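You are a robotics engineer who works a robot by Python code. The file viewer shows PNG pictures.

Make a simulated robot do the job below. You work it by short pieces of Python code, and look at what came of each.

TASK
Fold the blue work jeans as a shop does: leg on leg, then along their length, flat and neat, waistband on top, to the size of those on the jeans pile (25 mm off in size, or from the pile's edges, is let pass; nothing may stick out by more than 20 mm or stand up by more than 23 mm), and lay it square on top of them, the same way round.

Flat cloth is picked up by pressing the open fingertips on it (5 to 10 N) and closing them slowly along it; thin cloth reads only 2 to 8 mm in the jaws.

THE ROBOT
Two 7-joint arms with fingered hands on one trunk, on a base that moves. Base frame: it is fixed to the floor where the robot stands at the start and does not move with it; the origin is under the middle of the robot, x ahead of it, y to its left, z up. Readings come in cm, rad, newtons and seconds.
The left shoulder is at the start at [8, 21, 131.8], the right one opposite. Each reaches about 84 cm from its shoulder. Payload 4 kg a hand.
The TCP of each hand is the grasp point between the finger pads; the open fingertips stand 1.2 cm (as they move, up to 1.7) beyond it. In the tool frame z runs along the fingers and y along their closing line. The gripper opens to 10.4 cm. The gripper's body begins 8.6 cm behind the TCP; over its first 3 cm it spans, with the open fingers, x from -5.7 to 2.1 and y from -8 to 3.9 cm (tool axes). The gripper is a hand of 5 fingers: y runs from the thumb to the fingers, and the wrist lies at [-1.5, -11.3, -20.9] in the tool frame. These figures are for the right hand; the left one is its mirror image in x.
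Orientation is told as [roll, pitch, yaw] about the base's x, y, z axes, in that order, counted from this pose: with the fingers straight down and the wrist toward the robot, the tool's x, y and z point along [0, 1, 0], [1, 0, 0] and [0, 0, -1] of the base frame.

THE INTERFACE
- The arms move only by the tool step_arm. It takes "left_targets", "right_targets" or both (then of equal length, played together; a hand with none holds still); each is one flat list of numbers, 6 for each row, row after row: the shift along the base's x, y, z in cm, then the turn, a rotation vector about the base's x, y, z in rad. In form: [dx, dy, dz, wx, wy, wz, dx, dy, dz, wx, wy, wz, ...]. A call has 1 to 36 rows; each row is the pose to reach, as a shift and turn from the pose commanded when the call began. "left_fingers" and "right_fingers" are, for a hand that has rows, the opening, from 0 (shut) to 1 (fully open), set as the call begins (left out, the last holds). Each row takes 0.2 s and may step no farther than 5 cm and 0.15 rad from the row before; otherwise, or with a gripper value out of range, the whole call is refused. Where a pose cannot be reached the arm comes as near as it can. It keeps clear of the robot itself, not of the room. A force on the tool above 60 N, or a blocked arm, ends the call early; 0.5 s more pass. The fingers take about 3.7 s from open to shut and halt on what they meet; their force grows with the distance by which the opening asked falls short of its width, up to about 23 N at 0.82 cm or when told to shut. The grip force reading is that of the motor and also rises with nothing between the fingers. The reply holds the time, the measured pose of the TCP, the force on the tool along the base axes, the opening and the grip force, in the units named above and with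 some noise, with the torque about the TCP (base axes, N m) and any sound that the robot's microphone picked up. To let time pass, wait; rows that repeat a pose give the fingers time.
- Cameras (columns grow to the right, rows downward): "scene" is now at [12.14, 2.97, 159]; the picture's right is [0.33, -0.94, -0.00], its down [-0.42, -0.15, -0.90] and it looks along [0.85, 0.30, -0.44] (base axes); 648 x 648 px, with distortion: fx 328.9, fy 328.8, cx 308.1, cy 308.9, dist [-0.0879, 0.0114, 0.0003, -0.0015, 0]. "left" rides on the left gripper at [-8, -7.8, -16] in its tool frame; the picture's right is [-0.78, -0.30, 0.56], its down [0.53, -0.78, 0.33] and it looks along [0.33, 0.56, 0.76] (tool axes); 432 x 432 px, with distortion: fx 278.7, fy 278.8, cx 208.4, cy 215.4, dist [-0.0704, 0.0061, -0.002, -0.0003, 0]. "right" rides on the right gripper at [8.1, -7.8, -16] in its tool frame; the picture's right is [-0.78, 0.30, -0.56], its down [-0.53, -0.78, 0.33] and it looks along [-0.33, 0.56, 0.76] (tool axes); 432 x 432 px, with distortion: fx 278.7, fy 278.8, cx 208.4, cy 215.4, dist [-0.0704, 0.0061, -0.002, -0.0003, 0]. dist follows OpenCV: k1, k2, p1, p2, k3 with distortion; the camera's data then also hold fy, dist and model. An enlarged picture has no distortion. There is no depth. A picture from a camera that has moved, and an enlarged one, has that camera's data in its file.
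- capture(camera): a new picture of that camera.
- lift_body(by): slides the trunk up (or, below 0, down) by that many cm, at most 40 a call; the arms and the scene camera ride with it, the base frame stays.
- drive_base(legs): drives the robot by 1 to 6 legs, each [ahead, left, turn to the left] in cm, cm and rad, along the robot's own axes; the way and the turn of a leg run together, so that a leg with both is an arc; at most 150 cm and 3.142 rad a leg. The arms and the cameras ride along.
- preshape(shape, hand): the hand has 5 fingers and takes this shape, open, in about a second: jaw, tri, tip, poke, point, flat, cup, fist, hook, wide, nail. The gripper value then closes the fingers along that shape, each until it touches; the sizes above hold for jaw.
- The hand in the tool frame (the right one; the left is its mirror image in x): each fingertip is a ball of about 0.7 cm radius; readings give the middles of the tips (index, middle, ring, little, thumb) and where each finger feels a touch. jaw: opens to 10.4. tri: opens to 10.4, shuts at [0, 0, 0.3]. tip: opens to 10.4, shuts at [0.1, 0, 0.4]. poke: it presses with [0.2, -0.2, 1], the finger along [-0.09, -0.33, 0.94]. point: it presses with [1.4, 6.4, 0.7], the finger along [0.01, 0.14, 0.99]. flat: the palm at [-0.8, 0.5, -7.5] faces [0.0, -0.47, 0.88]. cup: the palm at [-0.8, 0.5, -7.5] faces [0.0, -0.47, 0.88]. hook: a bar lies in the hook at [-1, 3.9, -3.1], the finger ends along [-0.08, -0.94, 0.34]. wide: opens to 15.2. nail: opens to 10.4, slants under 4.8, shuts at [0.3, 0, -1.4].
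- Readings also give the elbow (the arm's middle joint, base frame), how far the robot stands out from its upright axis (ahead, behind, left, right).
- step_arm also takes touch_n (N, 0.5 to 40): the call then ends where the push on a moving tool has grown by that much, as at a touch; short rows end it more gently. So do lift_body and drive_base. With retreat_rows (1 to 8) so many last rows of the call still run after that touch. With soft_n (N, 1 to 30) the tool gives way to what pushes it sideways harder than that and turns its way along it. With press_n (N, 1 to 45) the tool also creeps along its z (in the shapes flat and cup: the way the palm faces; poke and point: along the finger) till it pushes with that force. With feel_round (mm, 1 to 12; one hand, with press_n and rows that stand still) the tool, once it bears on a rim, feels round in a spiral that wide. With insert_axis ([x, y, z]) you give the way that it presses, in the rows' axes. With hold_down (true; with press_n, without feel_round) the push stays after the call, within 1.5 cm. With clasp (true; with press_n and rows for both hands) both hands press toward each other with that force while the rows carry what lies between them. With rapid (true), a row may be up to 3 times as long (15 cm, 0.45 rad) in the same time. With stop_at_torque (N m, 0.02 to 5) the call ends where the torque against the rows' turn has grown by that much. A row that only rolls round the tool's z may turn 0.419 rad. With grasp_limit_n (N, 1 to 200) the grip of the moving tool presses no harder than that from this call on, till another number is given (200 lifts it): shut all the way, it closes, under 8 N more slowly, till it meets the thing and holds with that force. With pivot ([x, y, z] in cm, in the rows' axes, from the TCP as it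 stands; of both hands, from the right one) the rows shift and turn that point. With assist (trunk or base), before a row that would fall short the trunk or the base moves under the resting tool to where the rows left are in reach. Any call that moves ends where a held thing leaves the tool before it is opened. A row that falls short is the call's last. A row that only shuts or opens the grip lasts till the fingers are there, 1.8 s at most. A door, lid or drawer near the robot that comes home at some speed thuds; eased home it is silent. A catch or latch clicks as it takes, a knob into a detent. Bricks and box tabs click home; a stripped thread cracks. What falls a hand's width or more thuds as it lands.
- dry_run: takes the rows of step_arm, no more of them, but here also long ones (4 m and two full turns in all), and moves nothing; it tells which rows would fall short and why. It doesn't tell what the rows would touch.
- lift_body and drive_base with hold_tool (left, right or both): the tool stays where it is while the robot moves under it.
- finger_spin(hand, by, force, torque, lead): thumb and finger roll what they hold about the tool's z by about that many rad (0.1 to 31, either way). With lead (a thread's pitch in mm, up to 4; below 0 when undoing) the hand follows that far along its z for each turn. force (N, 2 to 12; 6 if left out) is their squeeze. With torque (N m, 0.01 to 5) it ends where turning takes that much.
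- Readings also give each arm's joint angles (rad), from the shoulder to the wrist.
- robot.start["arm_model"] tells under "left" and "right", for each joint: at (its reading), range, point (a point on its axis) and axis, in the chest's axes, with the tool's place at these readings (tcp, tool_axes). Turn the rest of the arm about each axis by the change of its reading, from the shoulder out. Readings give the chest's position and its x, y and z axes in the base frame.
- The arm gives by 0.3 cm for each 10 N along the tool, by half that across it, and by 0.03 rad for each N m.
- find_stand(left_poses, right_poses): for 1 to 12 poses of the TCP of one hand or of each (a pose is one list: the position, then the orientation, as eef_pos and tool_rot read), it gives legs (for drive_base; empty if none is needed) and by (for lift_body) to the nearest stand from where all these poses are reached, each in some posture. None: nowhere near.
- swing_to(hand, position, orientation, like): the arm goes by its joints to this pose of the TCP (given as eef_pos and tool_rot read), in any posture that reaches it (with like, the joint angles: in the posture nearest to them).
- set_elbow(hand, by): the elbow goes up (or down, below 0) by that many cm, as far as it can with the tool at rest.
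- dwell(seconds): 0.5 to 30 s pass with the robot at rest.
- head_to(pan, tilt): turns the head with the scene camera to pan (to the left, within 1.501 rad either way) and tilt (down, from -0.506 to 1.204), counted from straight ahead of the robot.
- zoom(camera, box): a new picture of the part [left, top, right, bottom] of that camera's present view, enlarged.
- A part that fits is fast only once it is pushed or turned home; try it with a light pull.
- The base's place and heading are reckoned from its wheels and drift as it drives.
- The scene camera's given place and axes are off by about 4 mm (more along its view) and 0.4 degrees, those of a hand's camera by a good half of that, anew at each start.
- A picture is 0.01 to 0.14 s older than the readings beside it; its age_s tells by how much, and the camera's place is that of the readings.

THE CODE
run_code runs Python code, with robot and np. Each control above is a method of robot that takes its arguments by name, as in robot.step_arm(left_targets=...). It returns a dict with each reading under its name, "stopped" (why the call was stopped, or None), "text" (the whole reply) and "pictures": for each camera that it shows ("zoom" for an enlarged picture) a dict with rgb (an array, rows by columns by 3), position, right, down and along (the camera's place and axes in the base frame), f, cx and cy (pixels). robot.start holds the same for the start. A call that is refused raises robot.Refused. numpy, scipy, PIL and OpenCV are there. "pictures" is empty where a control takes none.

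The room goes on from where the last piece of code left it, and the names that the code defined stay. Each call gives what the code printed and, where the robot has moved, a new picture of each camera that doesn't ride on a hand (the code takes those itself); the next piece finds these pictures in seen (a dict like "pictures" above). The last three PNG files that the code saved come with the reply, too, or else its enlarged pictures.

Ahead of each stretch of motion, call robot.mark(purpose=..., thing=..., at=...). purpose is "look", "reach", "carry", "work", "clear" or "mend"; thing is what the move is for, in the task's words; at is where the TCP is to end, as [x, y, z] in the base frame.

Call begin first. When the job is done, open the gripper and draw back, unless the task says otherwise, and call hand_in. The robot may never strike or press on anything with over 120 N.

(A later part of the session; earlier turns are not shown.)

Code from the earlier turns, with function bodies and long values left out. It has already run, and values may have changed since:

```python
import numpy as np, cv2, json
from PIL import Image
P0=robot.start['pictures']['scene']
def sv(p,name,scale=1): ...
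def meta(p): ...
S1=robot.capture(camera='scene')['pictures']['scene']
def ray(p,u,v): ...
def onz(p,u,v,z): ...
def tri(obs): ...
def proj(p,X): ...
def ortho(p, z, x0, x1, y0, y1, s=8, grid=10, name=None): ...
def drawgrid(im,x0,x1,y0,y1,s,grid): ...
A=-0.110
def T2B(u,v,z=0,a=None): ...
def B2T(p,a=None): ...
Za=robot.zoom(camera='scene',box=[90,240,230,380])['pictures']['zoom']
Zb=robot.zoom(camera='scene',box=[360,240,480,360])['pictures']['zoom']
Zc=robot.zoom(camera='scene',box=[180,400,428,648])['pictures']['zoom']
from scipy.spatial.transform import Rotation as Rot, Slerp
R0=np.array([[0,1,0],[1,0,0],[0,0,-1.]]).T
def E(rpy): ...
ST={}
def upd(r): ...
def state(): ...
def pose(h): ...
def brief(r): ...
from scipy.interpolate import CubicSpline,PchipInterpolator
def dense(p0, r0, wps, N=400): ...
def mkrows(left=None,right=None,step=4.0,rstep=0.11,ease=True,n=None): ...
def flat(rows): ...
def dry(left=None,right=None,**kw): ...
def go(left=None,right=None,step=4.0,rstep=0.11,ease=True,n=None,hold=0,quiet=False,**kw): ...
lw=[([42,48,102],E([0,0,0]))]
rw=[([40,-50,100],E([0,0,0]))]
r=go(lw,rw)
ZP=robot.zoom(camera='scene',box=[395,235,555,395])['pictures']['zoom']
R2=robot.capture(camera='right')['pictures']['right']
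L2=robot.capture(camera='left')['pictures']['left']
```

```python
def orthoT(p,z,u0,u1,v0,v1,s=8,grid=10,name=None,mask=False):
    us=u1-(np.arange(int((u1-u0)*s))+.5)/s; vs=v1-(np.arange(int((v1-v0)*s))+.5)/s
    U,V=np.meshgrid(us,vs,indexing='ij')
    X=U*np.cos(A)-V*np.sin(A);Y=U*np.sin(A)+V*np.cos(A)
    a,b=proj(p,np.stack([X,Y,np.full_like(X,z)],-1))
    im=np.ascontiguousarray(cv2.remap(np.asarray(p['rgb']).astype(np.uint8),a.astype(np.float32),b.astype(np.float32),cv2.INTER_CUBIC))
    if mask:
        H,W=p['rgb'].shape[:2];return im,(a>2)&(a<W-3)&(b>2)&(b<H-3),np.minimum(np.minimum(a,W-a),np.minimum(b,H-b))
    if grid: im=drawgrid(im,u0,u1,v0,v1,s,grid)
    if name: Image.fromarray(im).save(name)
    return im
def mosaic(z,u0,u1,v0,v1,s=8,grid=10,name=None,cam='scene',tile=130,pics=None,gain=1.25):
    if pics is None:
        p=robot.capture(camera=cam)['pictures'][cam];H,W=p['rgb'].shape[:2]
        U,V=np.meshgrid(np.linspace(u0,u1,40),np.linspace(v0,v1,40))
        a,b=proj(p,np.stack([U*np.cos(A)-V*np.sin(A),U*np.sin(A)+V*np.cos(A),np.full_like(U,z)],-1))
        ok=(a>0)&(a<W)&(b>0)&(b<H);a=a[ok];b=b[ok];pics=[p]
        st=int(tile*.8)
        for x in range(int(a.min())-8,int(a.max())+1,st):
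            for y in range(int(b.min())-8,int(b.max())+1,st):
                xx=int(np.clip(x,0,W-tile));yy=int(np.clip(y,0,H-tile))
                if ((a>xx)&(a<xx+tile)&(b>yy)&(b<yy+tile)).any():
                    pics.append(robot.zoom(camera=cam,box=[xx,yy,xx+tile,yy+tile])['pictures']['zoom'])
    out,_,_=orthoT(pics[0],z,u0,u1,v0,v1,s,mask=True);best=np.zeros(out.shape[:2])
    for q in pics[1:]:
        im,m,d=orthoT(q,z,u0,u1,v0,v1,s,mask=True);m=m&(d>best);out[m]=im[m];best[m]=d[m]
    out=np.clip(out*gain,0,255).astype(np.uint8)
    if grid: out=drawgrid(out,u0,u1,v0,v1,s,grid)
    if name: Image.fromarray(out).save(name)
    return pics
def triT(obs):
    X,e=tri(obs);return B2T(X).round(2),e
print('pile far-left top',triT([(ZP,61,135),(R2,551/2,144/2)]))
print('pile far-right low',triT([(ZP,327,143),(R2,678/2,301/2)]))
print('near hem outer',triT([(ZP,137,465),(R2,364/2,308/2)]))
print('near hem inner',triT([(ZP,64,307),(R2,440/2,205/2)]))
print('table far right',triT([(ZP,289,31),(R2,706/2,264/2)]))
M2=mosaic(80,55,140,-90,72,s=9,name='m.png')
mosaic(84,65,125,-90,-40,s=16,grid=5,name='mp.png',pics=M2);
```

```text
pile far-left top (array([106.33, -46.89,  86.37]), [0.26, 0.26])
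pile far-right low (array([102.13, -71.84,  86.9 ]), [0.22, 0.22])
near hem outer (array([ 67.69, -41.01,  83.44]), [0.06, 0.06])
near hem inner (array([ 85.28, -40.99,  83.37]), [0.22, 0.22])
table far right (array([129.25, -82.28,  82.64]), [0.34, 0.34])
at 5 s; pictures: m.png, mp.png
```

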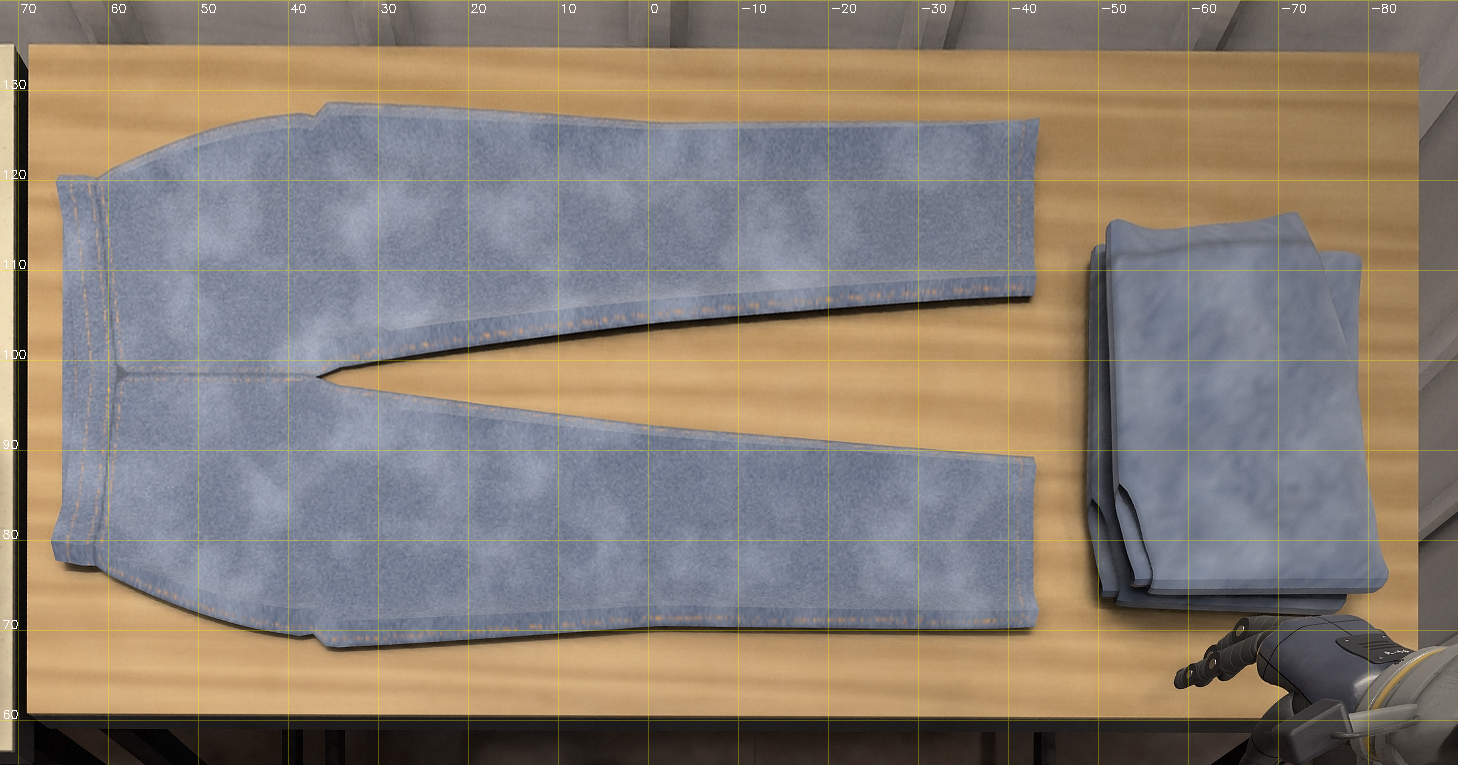

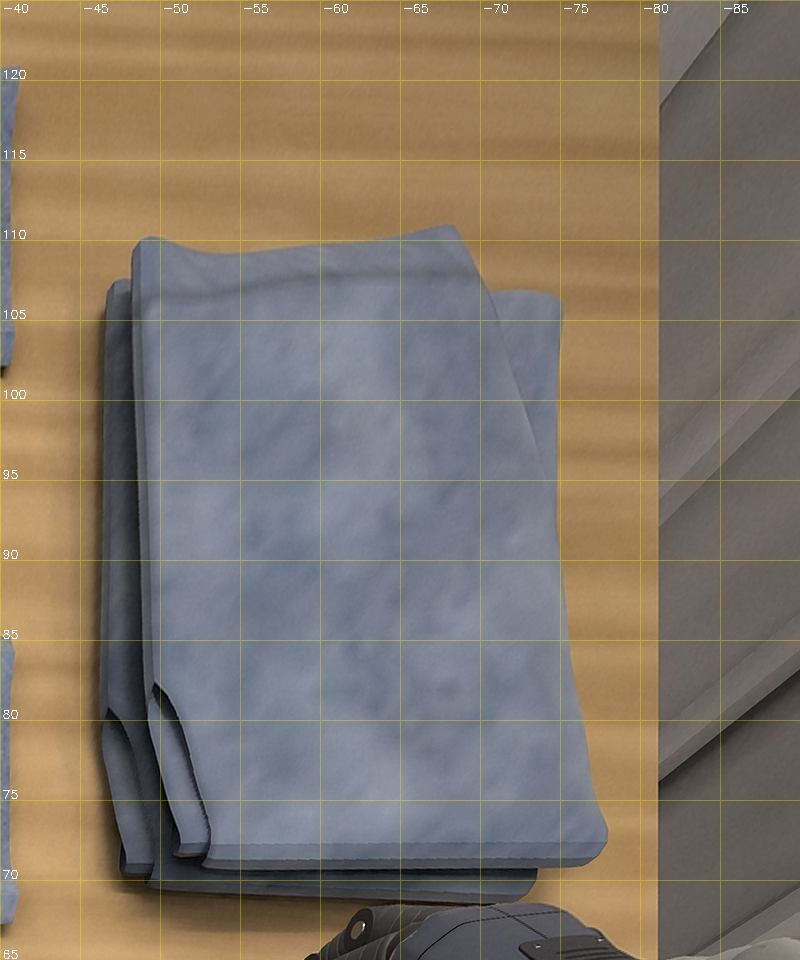

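```python
robot.mark(purpose="look",thing="room between the robot and the table",at=[40,-50,100])
r=upd(robot.head_to(pan=0.0,tilt=1.15));S3=robot.capture(camera='scene')['pictures']['scene'];print(meta(S3))
for row in (400,450,500,550,600,647):
    print(row,[onz(S3,308,row,z).round(1)[0] for z in (30,80,110,130)])
```

```text
{'position': array([ 9.310e+00, -5.000e-02,  1.535e+02]), 'right': array([ 1.4e-03, -1.0e+00, -4.0e-04]), 'down': array([-0.9135, -0.0011, -0.4069]), 'along': array([ 4.069e-01,  9.000e-04, -9.135e-01]), 'f': 328.9, 'cx': 308.1, 'cy': 308.9, 'fy': 328.8, 'dist': array([-0.0879,  0.0114,  0.0003, -0.0015,  0.    ]), 'model': 'radial', 'age_s': 0.098}
400 [np.float64(27.6), np.float64(20.2), np.float64(15.8), np.float64(12.8)]
450 [np.float64(10.3), np.float64(9.9), np.float64(9.7), np.float64(9.5)]
500 [np.float64(-5.7), np.float64(0.4), np.float64(4.0), np.float64(6.5)]
550 [np.float64(-20.5), np.float64(-8.4), np.float64(-1.2), np.float64(3.6)]
600 [np.float64(-34.6), np.float64(-16.8), np.float64(-6.1), np.float64(1.0)]
647 [np.float64(-47.2), np.float64(-24.3), np.float64(-10.6), np.float64(-1.4)]
at 6 s; pictures: scene
```

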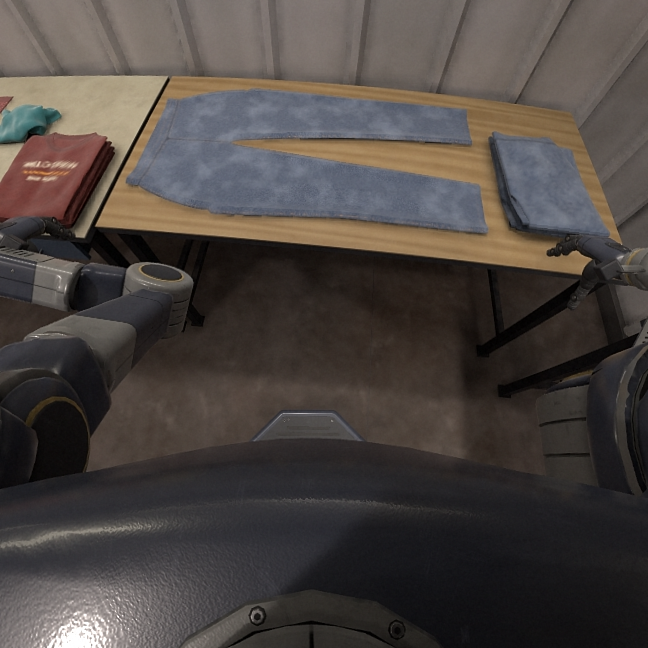

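```python
import shutil
def dry1(h,wps,show=True):
    p0,r0=pose(h);rows=[np.r_[np.array(p)-p0,(r*r0.inv()).as_rotvec()] for p,r in wps]
    r=robot.dry_run(**flat({h+'_targets':np.array(rows)}))
    if show: print(r['text'].split('\n')[0][:900])
    return r
for z in (105,95,85,75):
    print('--- z',z)
    o=Rot.from_euler('z',2.6)*E([0,-0.3,0])
    wps=[([32,-15,z],Rot.from_euler('z',1.3)*E([0,-0.3,0]))]+[([x,0,z],o) for x in (28,24,20,16,12,8,4,0)]
    r=dry1('right',wps)
print(r.keys())
```

```text
--- z 105
every row is in reach
--- z 95
every row is in reach
--- z 85
every row is in reach
--- z 75
every row is in reach
dict_keys(['stopped', 'text', 'every row is in reach', 'right fingertips at the last pose, as now bent (base frame)', 'pictures'])
at 6 s; pictures: scene
```

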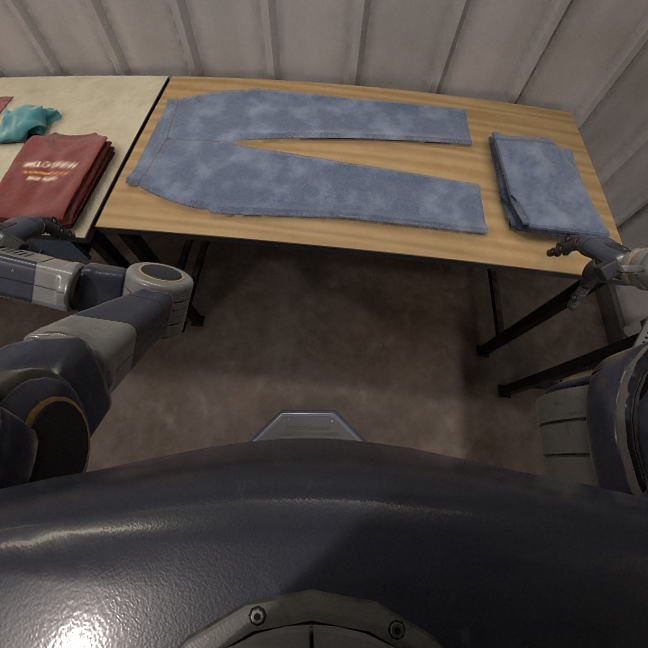

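```python
for z in (135,125,118,112,105,95,80):
    print('--- z',z)
    o=Rot.from_euler('z',2.3)*E([0,-0.5,0])
    xs=(24,20,16,12,8,4,0,-4,-8,-12,-16)
    wps=[([32,-15,z],Rot.from_euler('z',1.3)*E([0,-0.5,0]))]+[([x,0,z],o) for x in xs]
    r=dry1('right',wps,False);print(r['text'][:700])
```

```text
--- z 135
right hand would fall short: row 4, 5, 6, 7, 8, 9, 10, 11, 12 (row 4: the arm would meet the robot's body; short by 1.4 cm and 0.0 rad; no clear posture reaches the last pose from here; it does with the base 14.1 cm ahead and 14.1 to the left; with assist the robot looks for a place from which the rows are in reach)
right fingertips at the last pose, as now bent (base frame): [[-20.0, 3.4, 137.5], [-18.8, 4.7, 137.4], [-17.4, 5.7, 137.8], [-15.5, 5.9, 139.4], [-12.6, -3.8, 131.9]]
--- z 125
right hand would fall short: row 7, 8, 9, 10, 11, 12 (row 7: the arm would meet the robot's body; short by 0.9 cm and 0.0 rad; no clear posture reaches the last pose from here; it does with the base 20.0 cm ahead and 0.0 to the left; with assist the robot looks for a place from which the rows are in reach)
right fingertips at the last pose, as now bent (base frame): [[-20.0, 3.4, 127.5], [-18.8, 4.7, 127.4], [-17.4, 5.7, 127.8], [-15.5, 5.9, 129.4], [-12.6, -3.8, 121.9]]
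--- z 118
right hand would fall short: row 7, 8, 9, 10, 11, 12 (row 7: the arm would meet the robot's body; short by 2.4 cm and 0.0 rad; no clear posture reaches the last pose from here; it does with the base 20.0 cm ahead and 0.0 to the left; with assist the robot looks for a place from which the rows are in reach)
right fingertips at the last pose, as now bent (base frame): [[-20.0, 3.4, 120.5], [-18.8, 4.7, 120.4], [-17.4, 5.7, 120.8], [-15.5, 5.9, 122.4], [-12.6, -3.8, 114.9]]
--- z 112
right hand would fall short: row 7, 8, 9, 10, 11, 12 (row 7: the arm would meet the robot's body; short by 0.4 cm and 0.0 rad; no clear posture reaches the last pose from here; it does with the base 20.0 cm ahead and 0.0 to the left; with assist the robot looks for a place from which the rows are in reach)
right fingertips at the last pose, as now bent (base frame): [[-20.0, 3.4, 114.5], [-18.8, 4.7, 114.4], [-17.4, 5.7, 114.8], [-15.5, 5.9, 116.4], [-12.6, -3.8, 108.9]]
--- z 105
right hand would fall short: row 9, 10, 11, 12 (row 9: joint 3 at its end (1 is at the shoulder); short by 2.5 cm and 0.0 rad; no clear posture reaches the last pose from here; it does with the base 20.0 cm ahead and 0.0 to the left; with assist the robot looks for a place from which the rows are in reach)
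right fingertips at the last pose, as now bent (base frame): [[-20.0, 3.4, 107.5], [-18.8, 4.7, 107.4], [-17.4, 5.7, 107.8], [-15.5, 5.9, 109.4], [-12.6, -3.8, 101.9]]
--- z 95
right hand would fall short: row 2, 9, 10, 11, 12 (row 2: joint 1 at its end (1 is at the shoulder); short by 3.9 cm and 0.227 rad; no clear posture reaches the last pose from here; it does with the base 20.0 cm ahead and 0.0 to the left; with assist the robot looks for a place from which the rows are in reach)
right fingertips at the last pose, as now bent (base frame): [[-20.0, 3.4, 97.5], [-18.8, 4.7, 97.4], [-17.4, 5.7, 97.8], [-15.5, 5.9, 99.4], [-12.6, -3.8, 91.9]]
--- z 80
right hand would fall short: row 9, 10, 11, 12 (row 9: the arm would meet the robot's body; short by 3.0 cm and 0.0 rad; no clear posture reaches the last pose from here; it does with the base 20.0 cm ahead and 0.0 to the left; with assist the robot looks for a place from which the rows are in reach)
right fingertips at the last pose, as now bent (base frame): [[-20.0, 3.4, 82.5], [-18.8, 4.7, 82.4], [-17.4, 5.7, 82.8], [-15.5, 5.9, 84.4], [-12.6, -3.8, 76.9]]
at 6 s; pictures: scene
```

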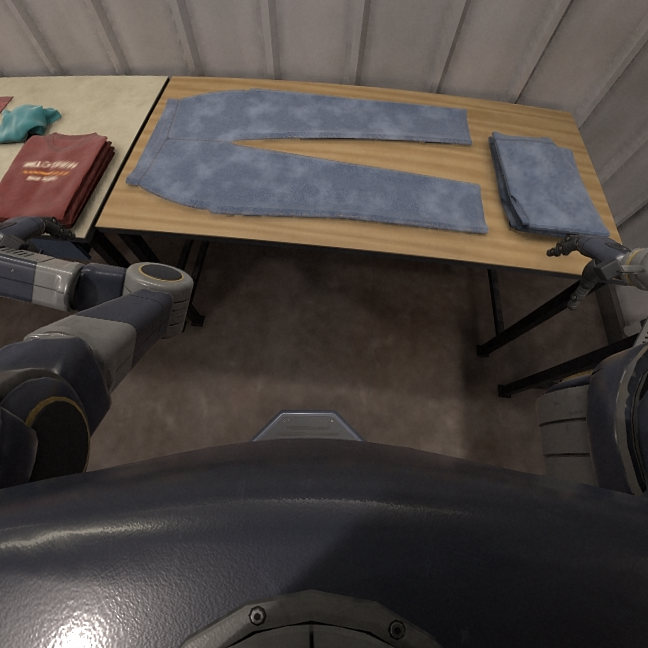

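```python
def base(): 
    x,y,h=ST['robot x, y, heading'];p=B2T([x,y,0]);return p[0],p[1],h-A
def leg_to(u,v,hd=0.0):
    x,y,h=ST['robot x, y, heading'];t=T2B(u,v)[:2]-[x,y];th=A+hd-h
    d=np.array([[np.cos(h),np.sin(h)],[-np.sin(h),np.cos(h)]])@t
    if abs(th)>1e-4:
        V=np.array([[np.sin(th),-(1-np.cos(th))],[1-np.cos(th),np.sin(th)]])/th;d=np.linalg.solve(V,d)
    return [float(round(d[0],2)),float(round(d[1],2)),float(round(th,4))]
lg=leg_to(56,8);print(lg)
robot.mark(purpose="reach",thing="far leg of the blue work jeans",at=[float(x) for x in T2B(96,-42,100).round(1)])
r=upd(robot.drive_base(legs=[lg]));brief(r);print(base())
M4=mosaic(80,55,140,-90,72,s=9,name='m.png')
```

```text
[56.43, 4.89, -0.107]
t 10.1 stopped: None
  left T [ 98.25  55.95 102.02] rot [0.002, 0.003, -0.11] F [1.3, -1.1, -1.7] open 10.37 grip 0.0 elb [ 86.  30. 111.]
  right T [ 96.35 -42.02 100.1 ] rot [0.0, 0.004, -0.11] F [0.2, 0.0, 2.7] open 10.37 grip 0.1 elb [ 61. -31. 108.]
(np.float64(56.008361318023326), np.float64(7.9264091787989495), 0.0030000000000000027)
at 10 s; pictures: scene, m.png
```

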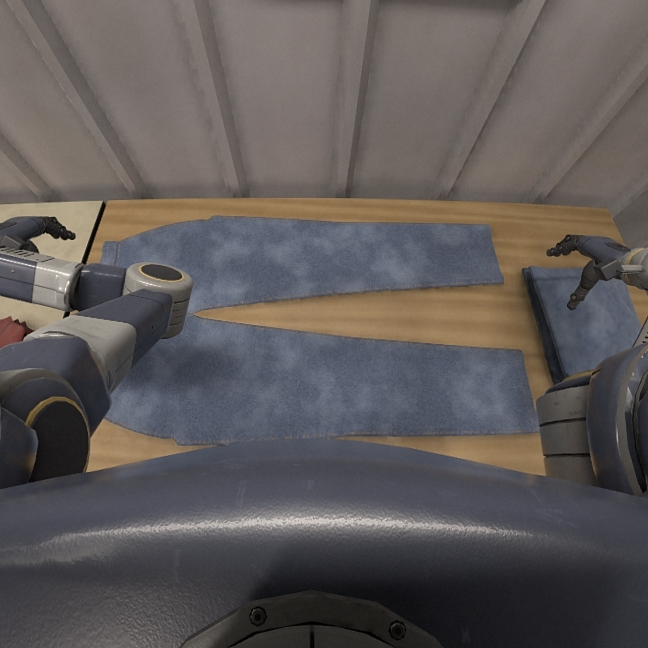

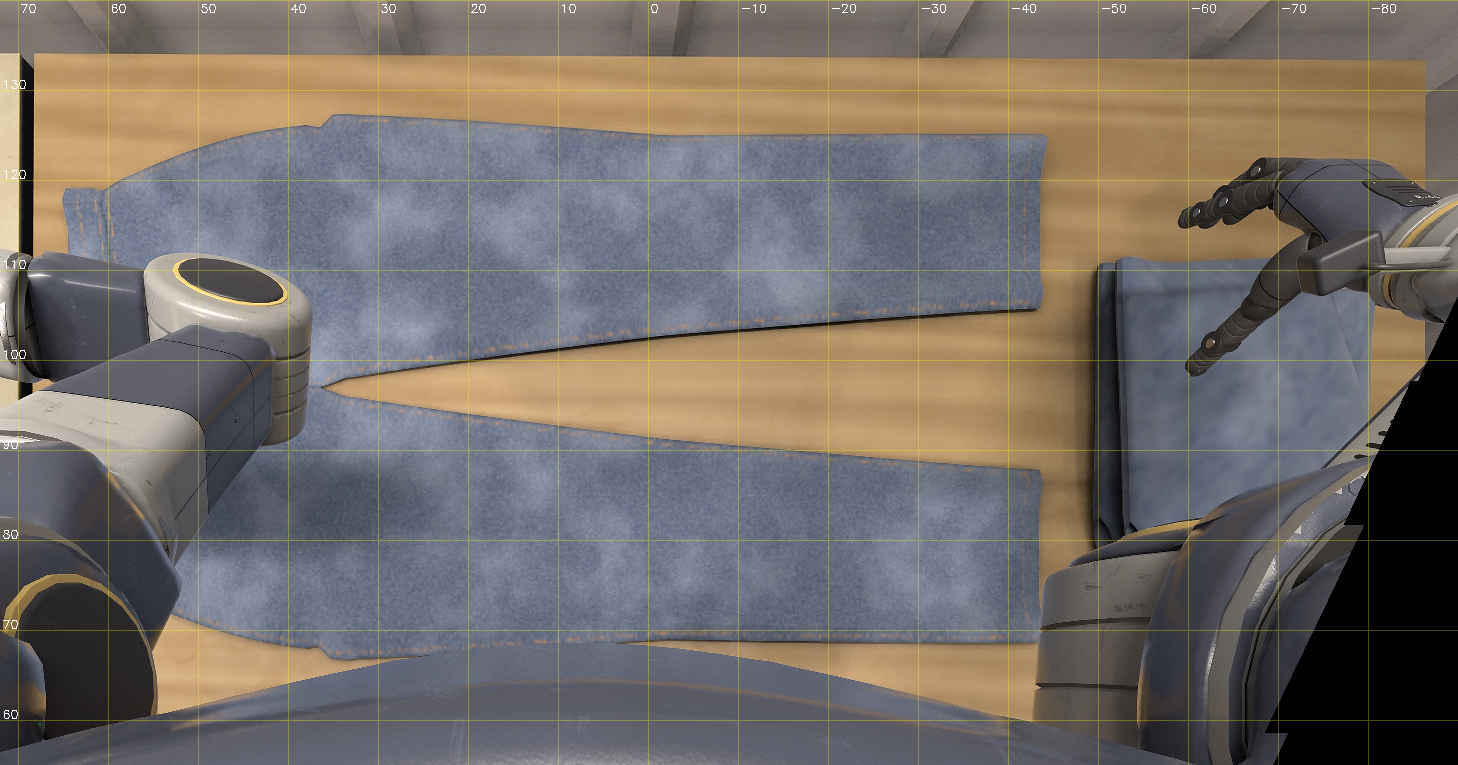

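```python
AM=robot.start['arm_model']
def fk(h,q,chest=None):
    m=AM[h];R=np.eye(3);t=np.zeros(3);pts=[]
    for i in range(7):
        a=np.array(m['axis'][i]);a/=np.linalg.norm(a);p=np.array(m['point'][i])
        pts.append(R@p+t)
        Ri=Rot.from_rotvec(a*(q[i]-m['at'][i])).as_matrix()
        t=t+R@(p-Ri@p);R=R@Ri
    tcp=R@np.array(m['tcp'])+t;ax=R@np.array(m['tool_axes']).T
    cp,C=chest if chest is not None else (np.array(ST['chest position']),np.array(ST['chest axes']).T)
    return cp+C@tcp,C@ax,[cp+C@p for p in pts]
from scipy.optimize import least_squares
def chestT(u,v,hd=0,z=131.8): return T2B(u,v,z),Rot.from_euler('z',A+hd).as_matrix()
def ik(h,p,r,q0,chest=None,w=0.05):
    lo,hi=np.array(AM[h]['range']).T;Rt=r.as_matrix()@R0;q0=np.clip(q0,lo+.03,hi-.03)
    def f(q):
        t,ax,_=fk(h,q,chest);return np.r_[t-p,30*Rot.from_matrix(ax@Rt.T).as_rotvec(),w*(q-q0)]
    s=least_squares(f,q0,bounds=(lo+.02,hi-.02),max_nfev=60);return s.x,float(np.linalg.norm(s.fun[:6]))
def iks(h,p,r,chest=None,n=14,seed=0):
    rg=np.random.default_rng(seed);lo,hi=np.array(AM[h]['range']).T;out=[]
    for i in range(n):
        q,e=ik(h,p,r,lo+(hi-lo)*(.15+.7*rg.random(7)),chest)
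        if e<.3: out.append((round(float(np.min(np.minimum(q-lo,hi-q))),2),q.round(2).tolist(),B2T(fk(h,q,chest)[2][3]).round(0).tolist()))
    return sorted(out,reverse=True)
def O(yaw=0,pitch=0,roll=0): return E([roll,pitch,A+yaw])
for h in('left','right'): print(fk(h,ST[h+'_joint angles'])[0],ST[h+'_eef_pos'])
ch=chestT(56.3,8,0,120)
for s in iks('left',T2B(120,52,82.5),O(.35),ch): print('L',s)
for s in iks('right',T2B(121,-37,82.5),O(-.2),ch): print('R',s)
dry([(T2B(119,51,92),O(.35))],[(T2B(120,-37,92),O(-.2))])
L4=robot.capture(camera='left')['pictures']['left'];R4=robot.capture(camera='right')['pictures']['right']
a=orthoT(L4,81,85,140,25,75,s=12,grid=5);b=orthoT(R4,81,85,140,-85,-20,s=12,grid=5);Image.fromarray(np.hstack([a,b])).save('h.png')
```

```text
[103.59111817  44.92212321 102.08250461] [103.8, 44.83, 102.02]
[ 90.94786972 -52.20717927 100.27044118] [91.16, -52.34, 100.1]
L (0.89, [0.91, 1.12, -1.39, 0.92, 0.82, -0.84, 0.48], [79.0, 51.0, 107.0])
L (0.89, [0.88, 1.03, -1.19, 0.92, 0.69, -0.9, 0.39], [79.0, 50.0, 104.0])
L (0.89, [0.59, 0.81, -0.36, 0.92, 0.23, -1.05, 0.05], [81.0, 41.0, 98.0])
L (0.89, [0.3, 0.8, 0.27, 0.92, -0.08, -1.06, -0.19], [83.0, 35.0, 98.0])
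L (0.89, [-0.01, 1.01, 1.14, 0.92, -0.56, -0.96, -0.55], [89.0, 27.0, 103.0])
L (0.89, [-0.02, 1.02, 1.18, 0.92, -0.58, -0.95, -0.57], [89.0, 27.0, 104.0])
L (0.89, [-0.05, 1.12, 1.4, 0.92, -0.73, -0.89, -0.68], [91.0, 26.0, 107.0])
L (0.71, [-0.04, 1.35, 1.85, 0.92, 2.1, 0.71, 2.27], [93.0, 26.0, 114.0])
L (0.53, [0.89, 1.35, -1.87, 0.92, -1.98, 0.64, -2.47], [81.0, 53.0, 114.0])
L (0.3, [0.9, 1.08, -1.3, 0.92, -2.38, 0.87, -2.7], [79.0, 51.0, 105.0])
L (0.02, [0.69, 1.62, -2.55, 0.92, -1.35, 0.31, -2.4], [86.0, 49.0, 123.0])
R (0.75, [0.87, 1.11, -1.28, 0.79, 0.98, -0.8, 0.12], [80.0, -35.0, 106.0])
R (0.75, [0.87, 1.1, -1.26, 0.79, 0.96, -0.81, 0.11], [80.0, -34.0, 106.0])
R (0.75, [0.66, 0.89, -0.47, 0.79, 0.46, -0.99, -0.15], [81.0, -27.0, 100.0])
R (0.75, [0.45, 0.86, 0.05, 0.79, 0.16, -1.03, -0.34], [83.0, -22.0, 99.0])
R (0.75, [0.41, 0.86, 0.16, 0.79, 0.1, -1.04, -0.37], [84.0, -21.0, 99.0])
R (0.75, [0.1, 1.06, 1.14, 0.79, -0.5, -0.98, -0.75], [90.0, -14.0, 105.0])
R (0.75, [0.09, 1.08, 1.2, 0.79, -0.54, -0.96, -0.77], [90.0, -13.0, 105.0])
R (0.75, [0.07, 1.14, 1.36, 0.79, -0.66, -0.93, -0.84], [91.0, -13.0, 107.0])
R (0.6, [0.09, 1.39, 1.97, 0.79, 2.02, 0.73, 2.09], [94.0, -14.0, 115.0])
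R (0.09, [0.88, 1.29, -1.72, 0.79, -1.81, 0.63, -2.91], [81.0, -37.0, 112.0])
R (0.02, [0.88, 1.17, -1.42, 0.79, -2.06, 0.75, -2.98], [80.0, -35.0, 108.0])
R (0.02, [0.55, 0.87, -0.2, 0.79, -2.84, 1.02, 2.89], [82.0, -25.0, 99.0])
9 rows: every row is in reach
left fingertips at the last pose, as now bent (base frame): [[129.6, 38.4, 91.8], [129.3, 40.1, 91.7], [129.0, 41.8, 92.1], [128.3, 43.2, 93.9], [118.1, 36.2, 91.8]]
right fingertips at the last pose, as now bent (base frame): [[120.8, -51.2, 91.7], [120.4, -52.8, 91.6], [119.9, -54.4, 92.0], [119.2, -55.8, 93.9], [109.5, -48.2, 91.8]]
at 10 s; pictures: scene, h.png
```

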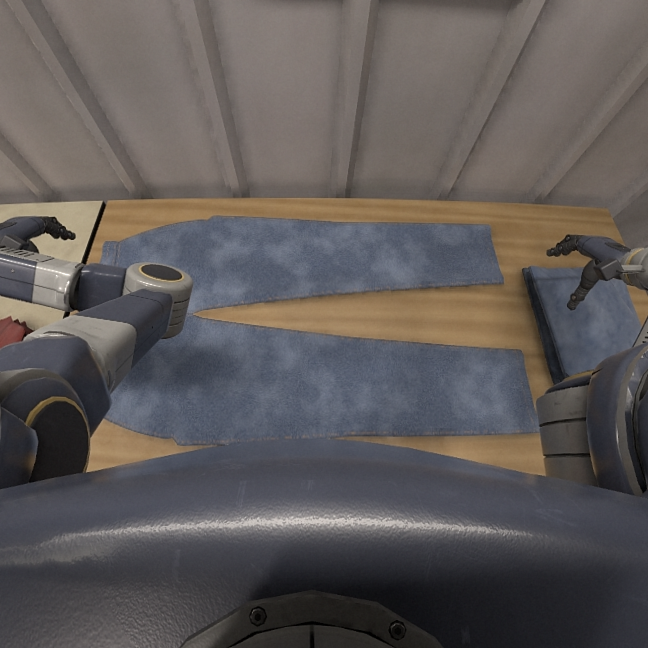

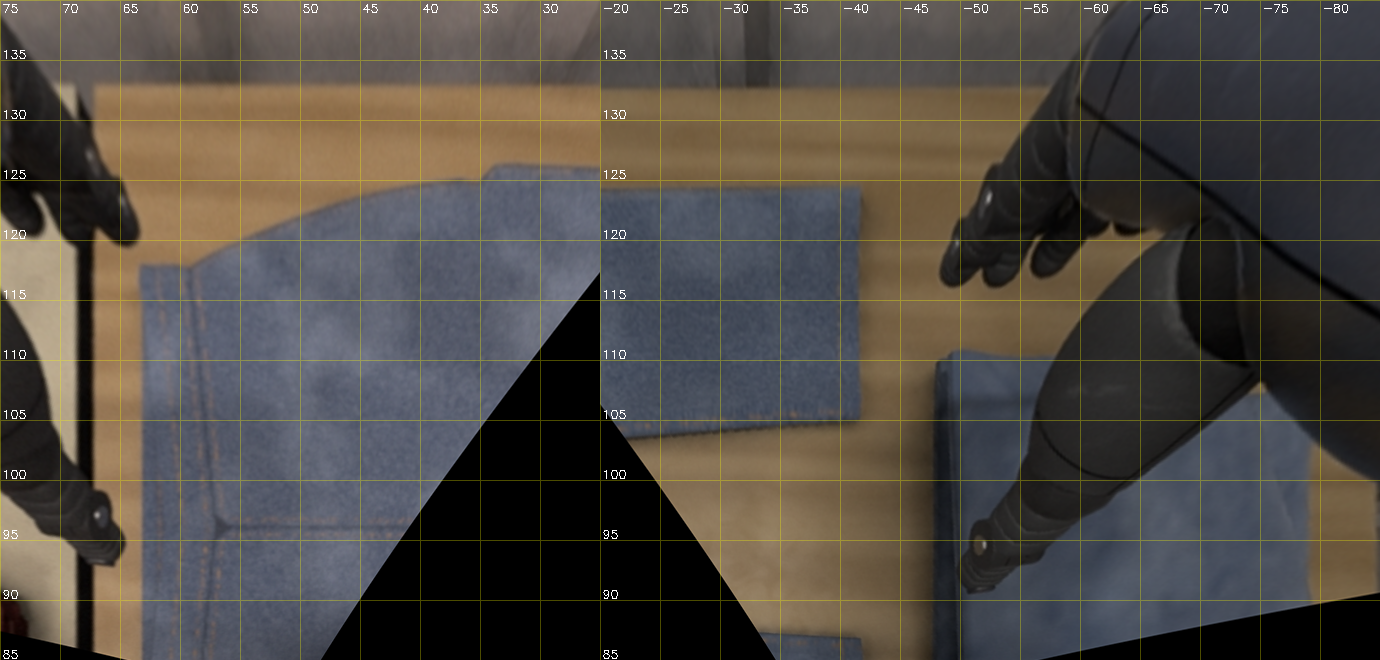

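```python
mosaic(82.6,55,135,-85,70,s=9,name='m.png',pics=M4,grid=5)
pL=T2B(113,51,95);oL=O(.35)
qL,e=ik('left',pL,oL,np.array([0.9,1.0,-1.15,1.3,0.7,-1.2,0.3]));print(qL.round(2),e)
q0=np.array(ST['left_joint angles'])
for s in np.linspace(0,1,9):
    t,ax,pts=fk('left',q0+(qL-q0)*s);print(B2T(t).round(1),Rot.from_matrix(ax@R0.T).as_euler('xyz').round(2),B2T(pts[3]).round(0))
```

```text
[ 1.12  0.84 -1.17  1.31  0.54 -1.07  0.38] 5.7862396676494524e-05
[ 98.   56.  102.1] [-0.    0.   -0.11] [ 86.  30. 111.]
[102.3  59.  107. ] [ 0.1  -0.07 -0.04] [ 85.  33. 110.]
[106.2  60.1 111. ] [ 0.17 -0.14  0.  ] [ 84.  36. 110.]
[109.9  59.7 113.5] [ 0.2  -0.19  0.03] [ 83.  39. 110.]
[113.   58.3 114. ] [ 0.21 -0.22  0.04] [ 81.  41. 110.]
[115.2  56.3 112.1] [ 0.18 -0.21  0.07] [ 79.  44. 110.]
[116.2  54.3 108. ] [ 0.13 -0.18  0.1 ] [ 77.  46. 110.]
[115.6  52.4 102.1] [ 0.07 -0.1   0.16] [ 75.  48. 111.]
[113.  51.  95.] [-0.    0.    0.24] [ 72.  49. 111.]
at 10 s; pictures: m.png
```

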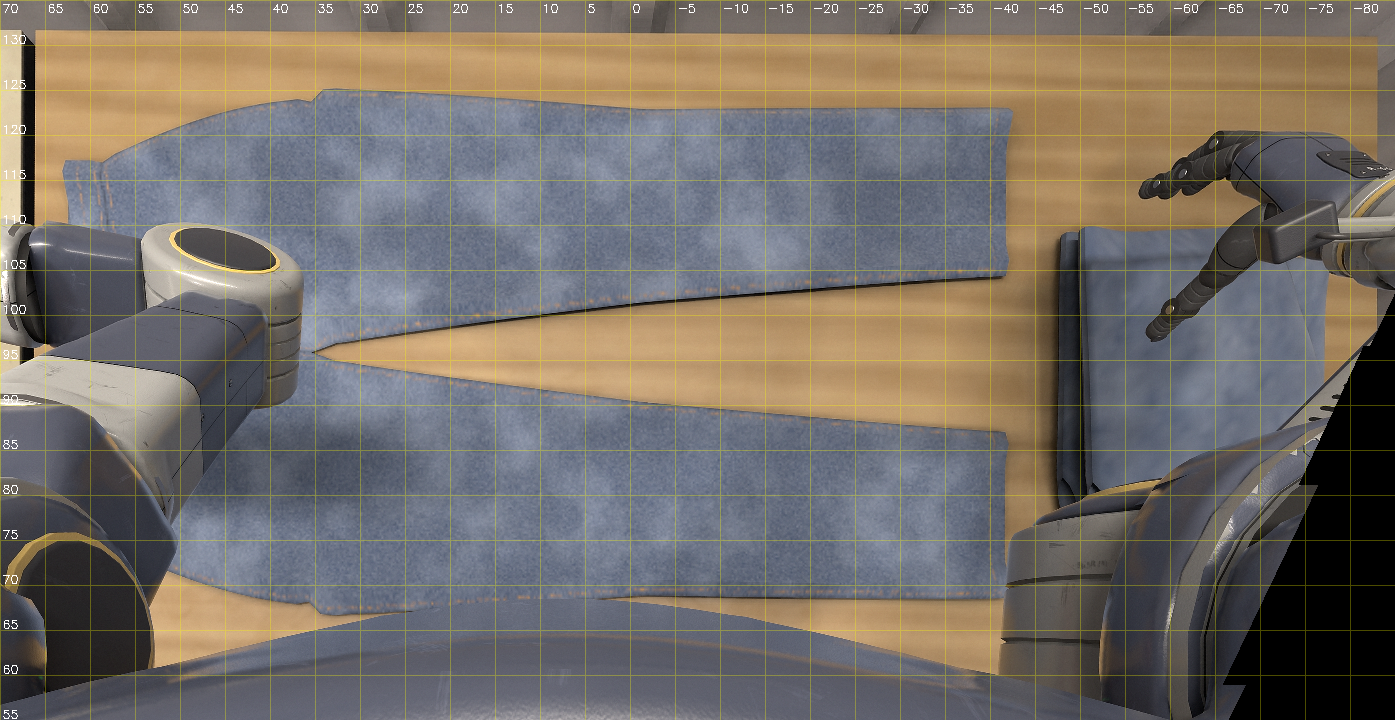

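```python
def mark(purpose,thing,u,v,z): robot.mark(purpose=purpose,thing=thing,at=[float(x) for x in T2B(u,v,z).round(1)])
def rpy(r): return [float(x) for x in r.as_euler('xyz')]
mark("reach","far leg of the blue work jeans",115.6,51.8,87)
r=upd(robot.swing_to(hand='left',position=[float(x) for x in pL],orientation=rpy(oL),like=[float(x) for x in qL]));brief(r)
r=go([(T2B(115.6,51.8,87),O(.35))],[(T2B(110,-38,95),O(-.08)),(T2B(118.1,-36.3,87),O(-.12))],left_fingers=0.6,right_fingers=0.6)
print(r['left_fingertips'],r['right_fingertips'],r['left_joint angles'],r['right_joint angles'])
def hands(name='h.png',s=2):
    L=robot.capture(camera='left')['pictures']['left'];R=robot.capture(camera='right')['pictures']['right']
    im=np.clip(np.hstack([L['rgb'],R['rgb']])*1.3,0,255).astype(np.uint8)
    Image.fromarray(im).resize((int(864*s),int(432*s)),Image.LANCZOS).save(name);return L,R
L5,R5=hands()
print('waist corner',triT([(L4,*[float(x) for x in proj(L4,T2B(117.9,63.3,81))]),(M4[0],*[float(x) for x in proj(M4[0],T2B(117.2,62.9,82.6))])]))
a=orthoT(L5,82.6,100,135,35,70,s=20,grid=5);b=orthoT(R5,82.6,100,135,-55,-20,s=20,grid=5);Image.fromarray(np.hstack([a,b])).save('h2.png')
```

```text
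t 14.4 stopped: None
  left T [113.    51.04  94.94] rot [0.0, 0.004, 0.244] F [0.8, -1.2, 0.7] open 10.37 grip 0.1 elb [ 72.  48. 110.]
  right T [ 96.26 -42.   100.15] rot [-0.002, 0.002, -0.11] F [1.1, 0.6, 2.4] open 10.37 grip 0.0 elb [ 61. -31. 108.]
t 16.7 stopped: None
  left T [115.57  51.79  87.05] rot [-0.003, -0.003, 0.236] F [1.6, -0.2, -0.2] open 6.16 grip 0.1 elb [ 74.  47. 110.]
  right T [118.14 -36.3   86.99] rot [0.003, 0.002, -0.23] F [0.4, 1.2, 0.2] open 6.32 grip 0.0 elb [ 77. -30. 111.]
  | left joints allow a turn about the tool's z of: [1.047, -1.571]
  | right joints allow a turn about the tool's z of: [1.571, -0.698]
[[-0.66, 3.8, 0.35], [1.13, 3.79, 0.37], [2.67, 3.84, 0.04], [4.33, 4.12, -1.22], [-0.04, -3.82, 0.3]] [[0.63, 3.78, 0.43], [-1.1, 3.83, 0.41], [-2.69, 3.9, -0.04], [-4.34, 4.19, -1.23], [-0.03, -3.91, 0.3]] [0.979, 0.775, -1.084, 1.004, 0.503, -0.829, 0.286] [0.859, 0.833, -0.916, 0.803, 0.742, -0.787, -0.173]
waist corner (array([116.77,  62.59,  82.86]), [0.2, 0.2])
at 17 s; pictures: scene, h.png, h2.png
```

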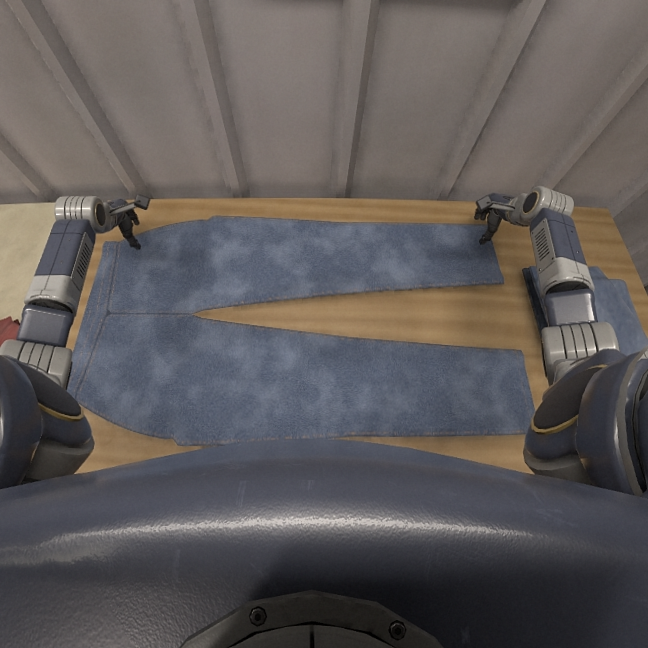

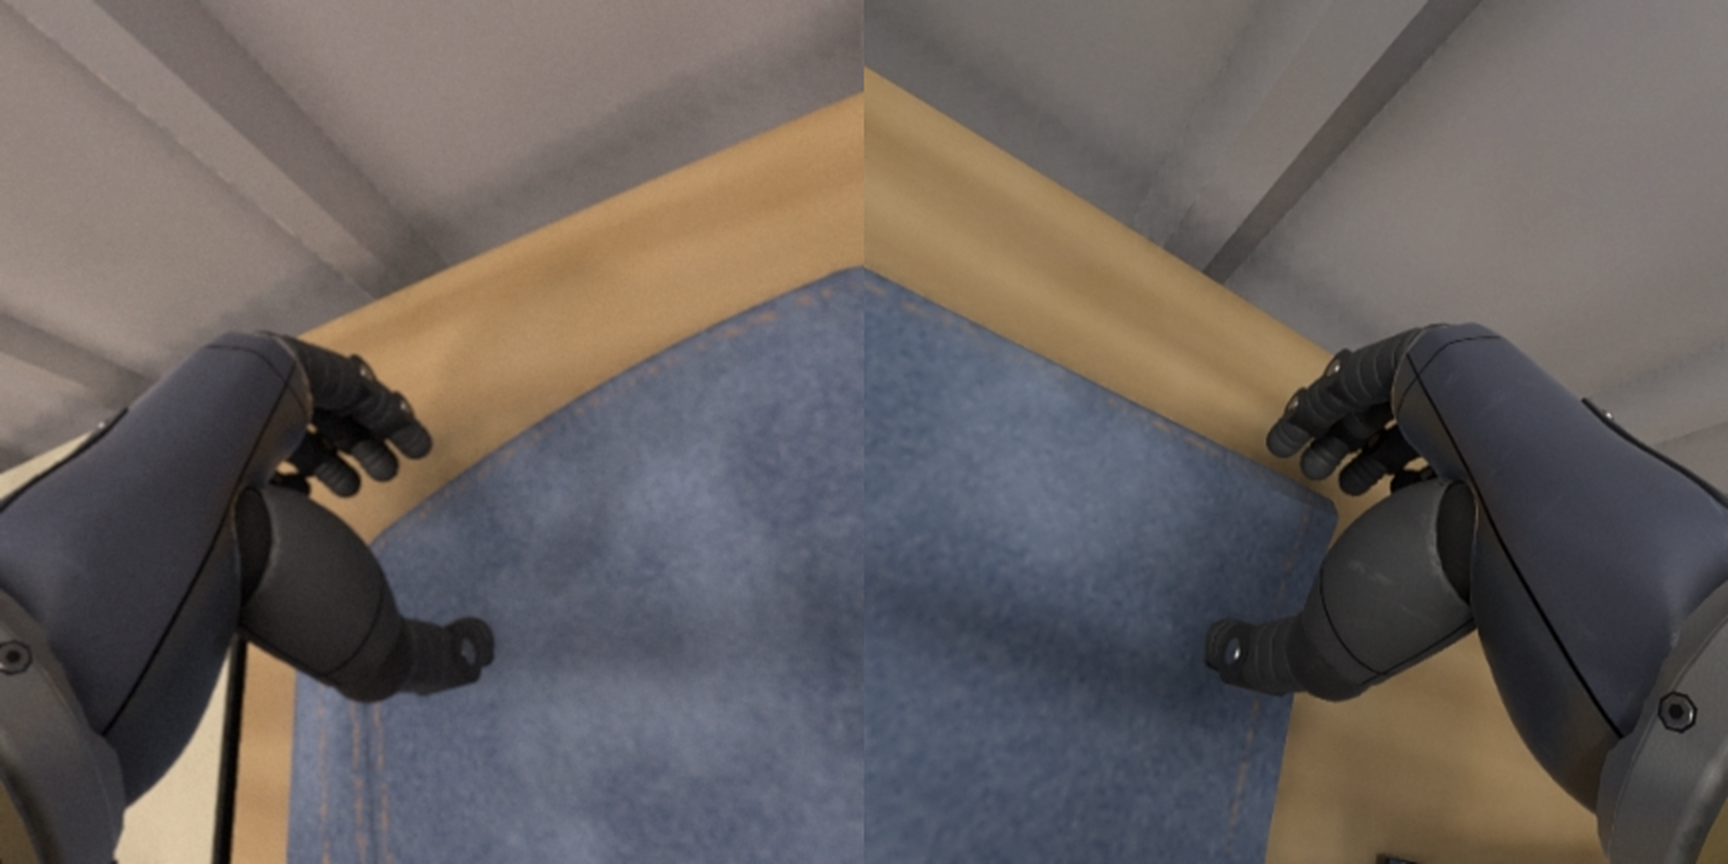

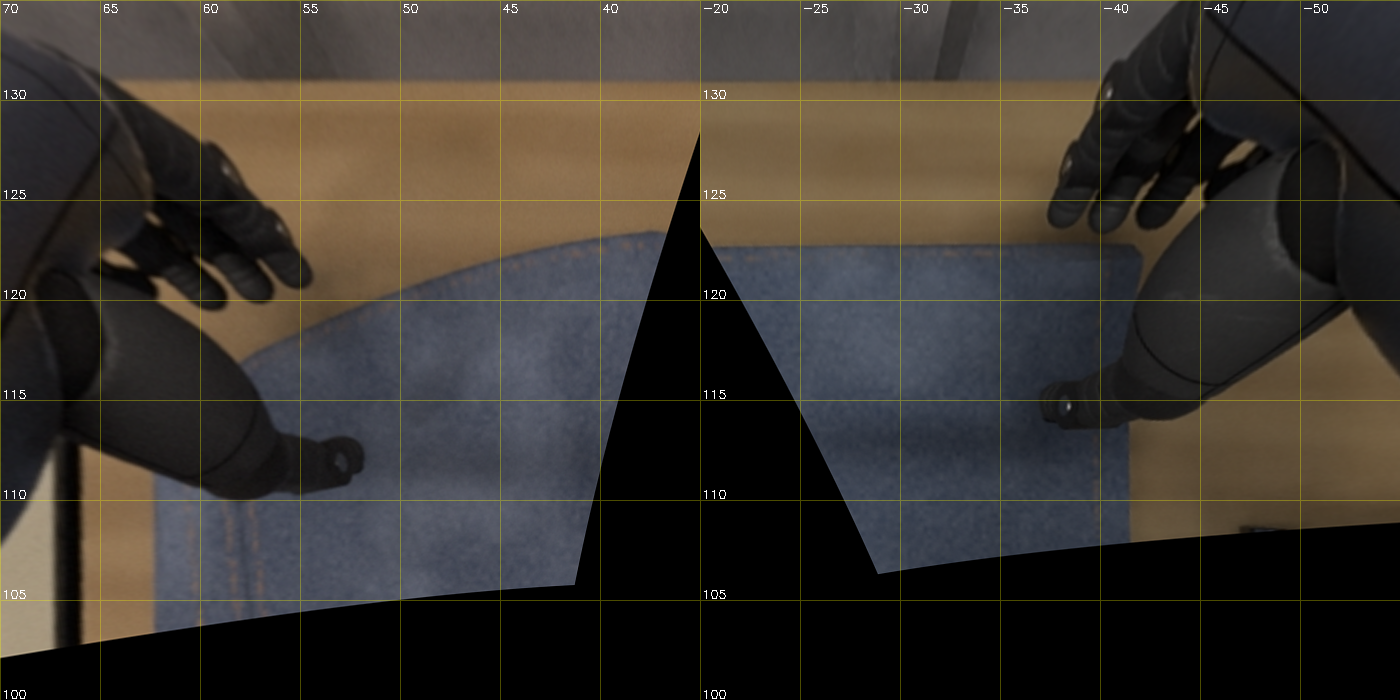

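```python
mark("reach","far leg of the blue work jeans",114.8,51.5,83.3)
r=go([(T2B(114.8,51.5,85.2),O(.35)),(T2B(114.8,51.5,82.0),O(.35))],[(T2B(117.7,-36.3,85.2),O(-.12)),(T2B(117.7,-36.3,82.0),O(-.12))],step=0.45,ease=False,touch_n=5)
print(r['text'])
L5,R5=hands()
```

```text
t 19.4 stopped: stopped in row 11 (left hand): the force on the tool changed by as much as was asked; the commanded pose now lies on the row's line, as far along as the tool got
  left T [114.88  51.49  83.35] rot [0.005, 0.002, 0.241] F [2.2, -2.6, 0.5] open 6.21 grip 0.0 elb [ 74.  46. 109.]
  right T [117.78 -36.34  83.43] rot [0.002, 0.002, -0.23] F [1.3, 0.7, 1.8] open 6.4 grip 0.1 elb [ 77. -30. 110.]
  | left joints allow a turn about the tool's z of: [1.047, -1.396]
  | right joints allow a turn about the tool's z of: [1.396, -0.524]
  | stopped in row 11 (left hand): the force on the tool changed by as much as was asked; the commanded pose now lies on the row's line, as far along as the tool got
clock: 19.4
left_eef_pos: [119.84, 38.57, 83.35]
left_tool_rot: [0.005, 0.002, 0.241]
left_ft_force: [2.2, -2.6, 0.5]
left_moment: [0.29, 0.36, 0.2]
left_opening: 6.21
left_grasp_force: 0.0
left_shape: jaw
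left_fingertips: [[-0.66, 3.8, 0.35], [1.13, 3.79, 0.37], [2.67, 3.84, 0.04], [4.33, 4.12, -1.22], [-0.04, -3.82, 0.3]]
left_joint angles: [0.963, 0.74, -1.114, 0.923, 0.475, -0.735, 0.307]
left_elbow: [78.6, 37.5, 109.1]
right_eef_pos: [113.08, -49.05, 83.43]
right_tool_rot: [0.002, 0.002, -0.23]
right_ft_force: [1.3, 0.7, 1.8]
right_moment: [-0.13, 0.28, -0.12]
right_opening: 6.4
right_grasp_force: 0.1
right_shape: jaw
right_fingertips: [[0.63, 3.78, 0.43], [-1.1, 3.83, 0.41], [-2.69, 3.9, -0.04], [-4.34, 4.19, -1.23], [-0.03, -3.91, 0.3]]
right_joint angles: [0.827, 0.817, -0.929, 0.689, 0.794, -0.681, -0.234]
right_elbow: [73.7, -38.1, 110.5]
left joints allow a turn about the tool's z of: [1.047, -1.396]
right joints allow a turn about the tool's z of: [1.396, -0.524]
trunk travel left (down, up): [-69.4, 14.6]
robot x, y, heading: [56.54, 1.73, -0.107]
stands out: [68.0, 27.0, 50.0, 51.0]
chest position: [57.15, 1.53, 131.87]
chest axes: [[0.9941, -0.1087, -0.0024], [0.1087, 0.9941, 0.0], [0.0024, -0.0003, 1.0]]
head pan, tilt: [0.002, 1.15]
stopped in row 11 (left hand): the force on the tool changed by as much as was asked; the commanded pose now lies on the row's line, as far along as the tool got
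at 19 s; pictures: scene, h.png
```

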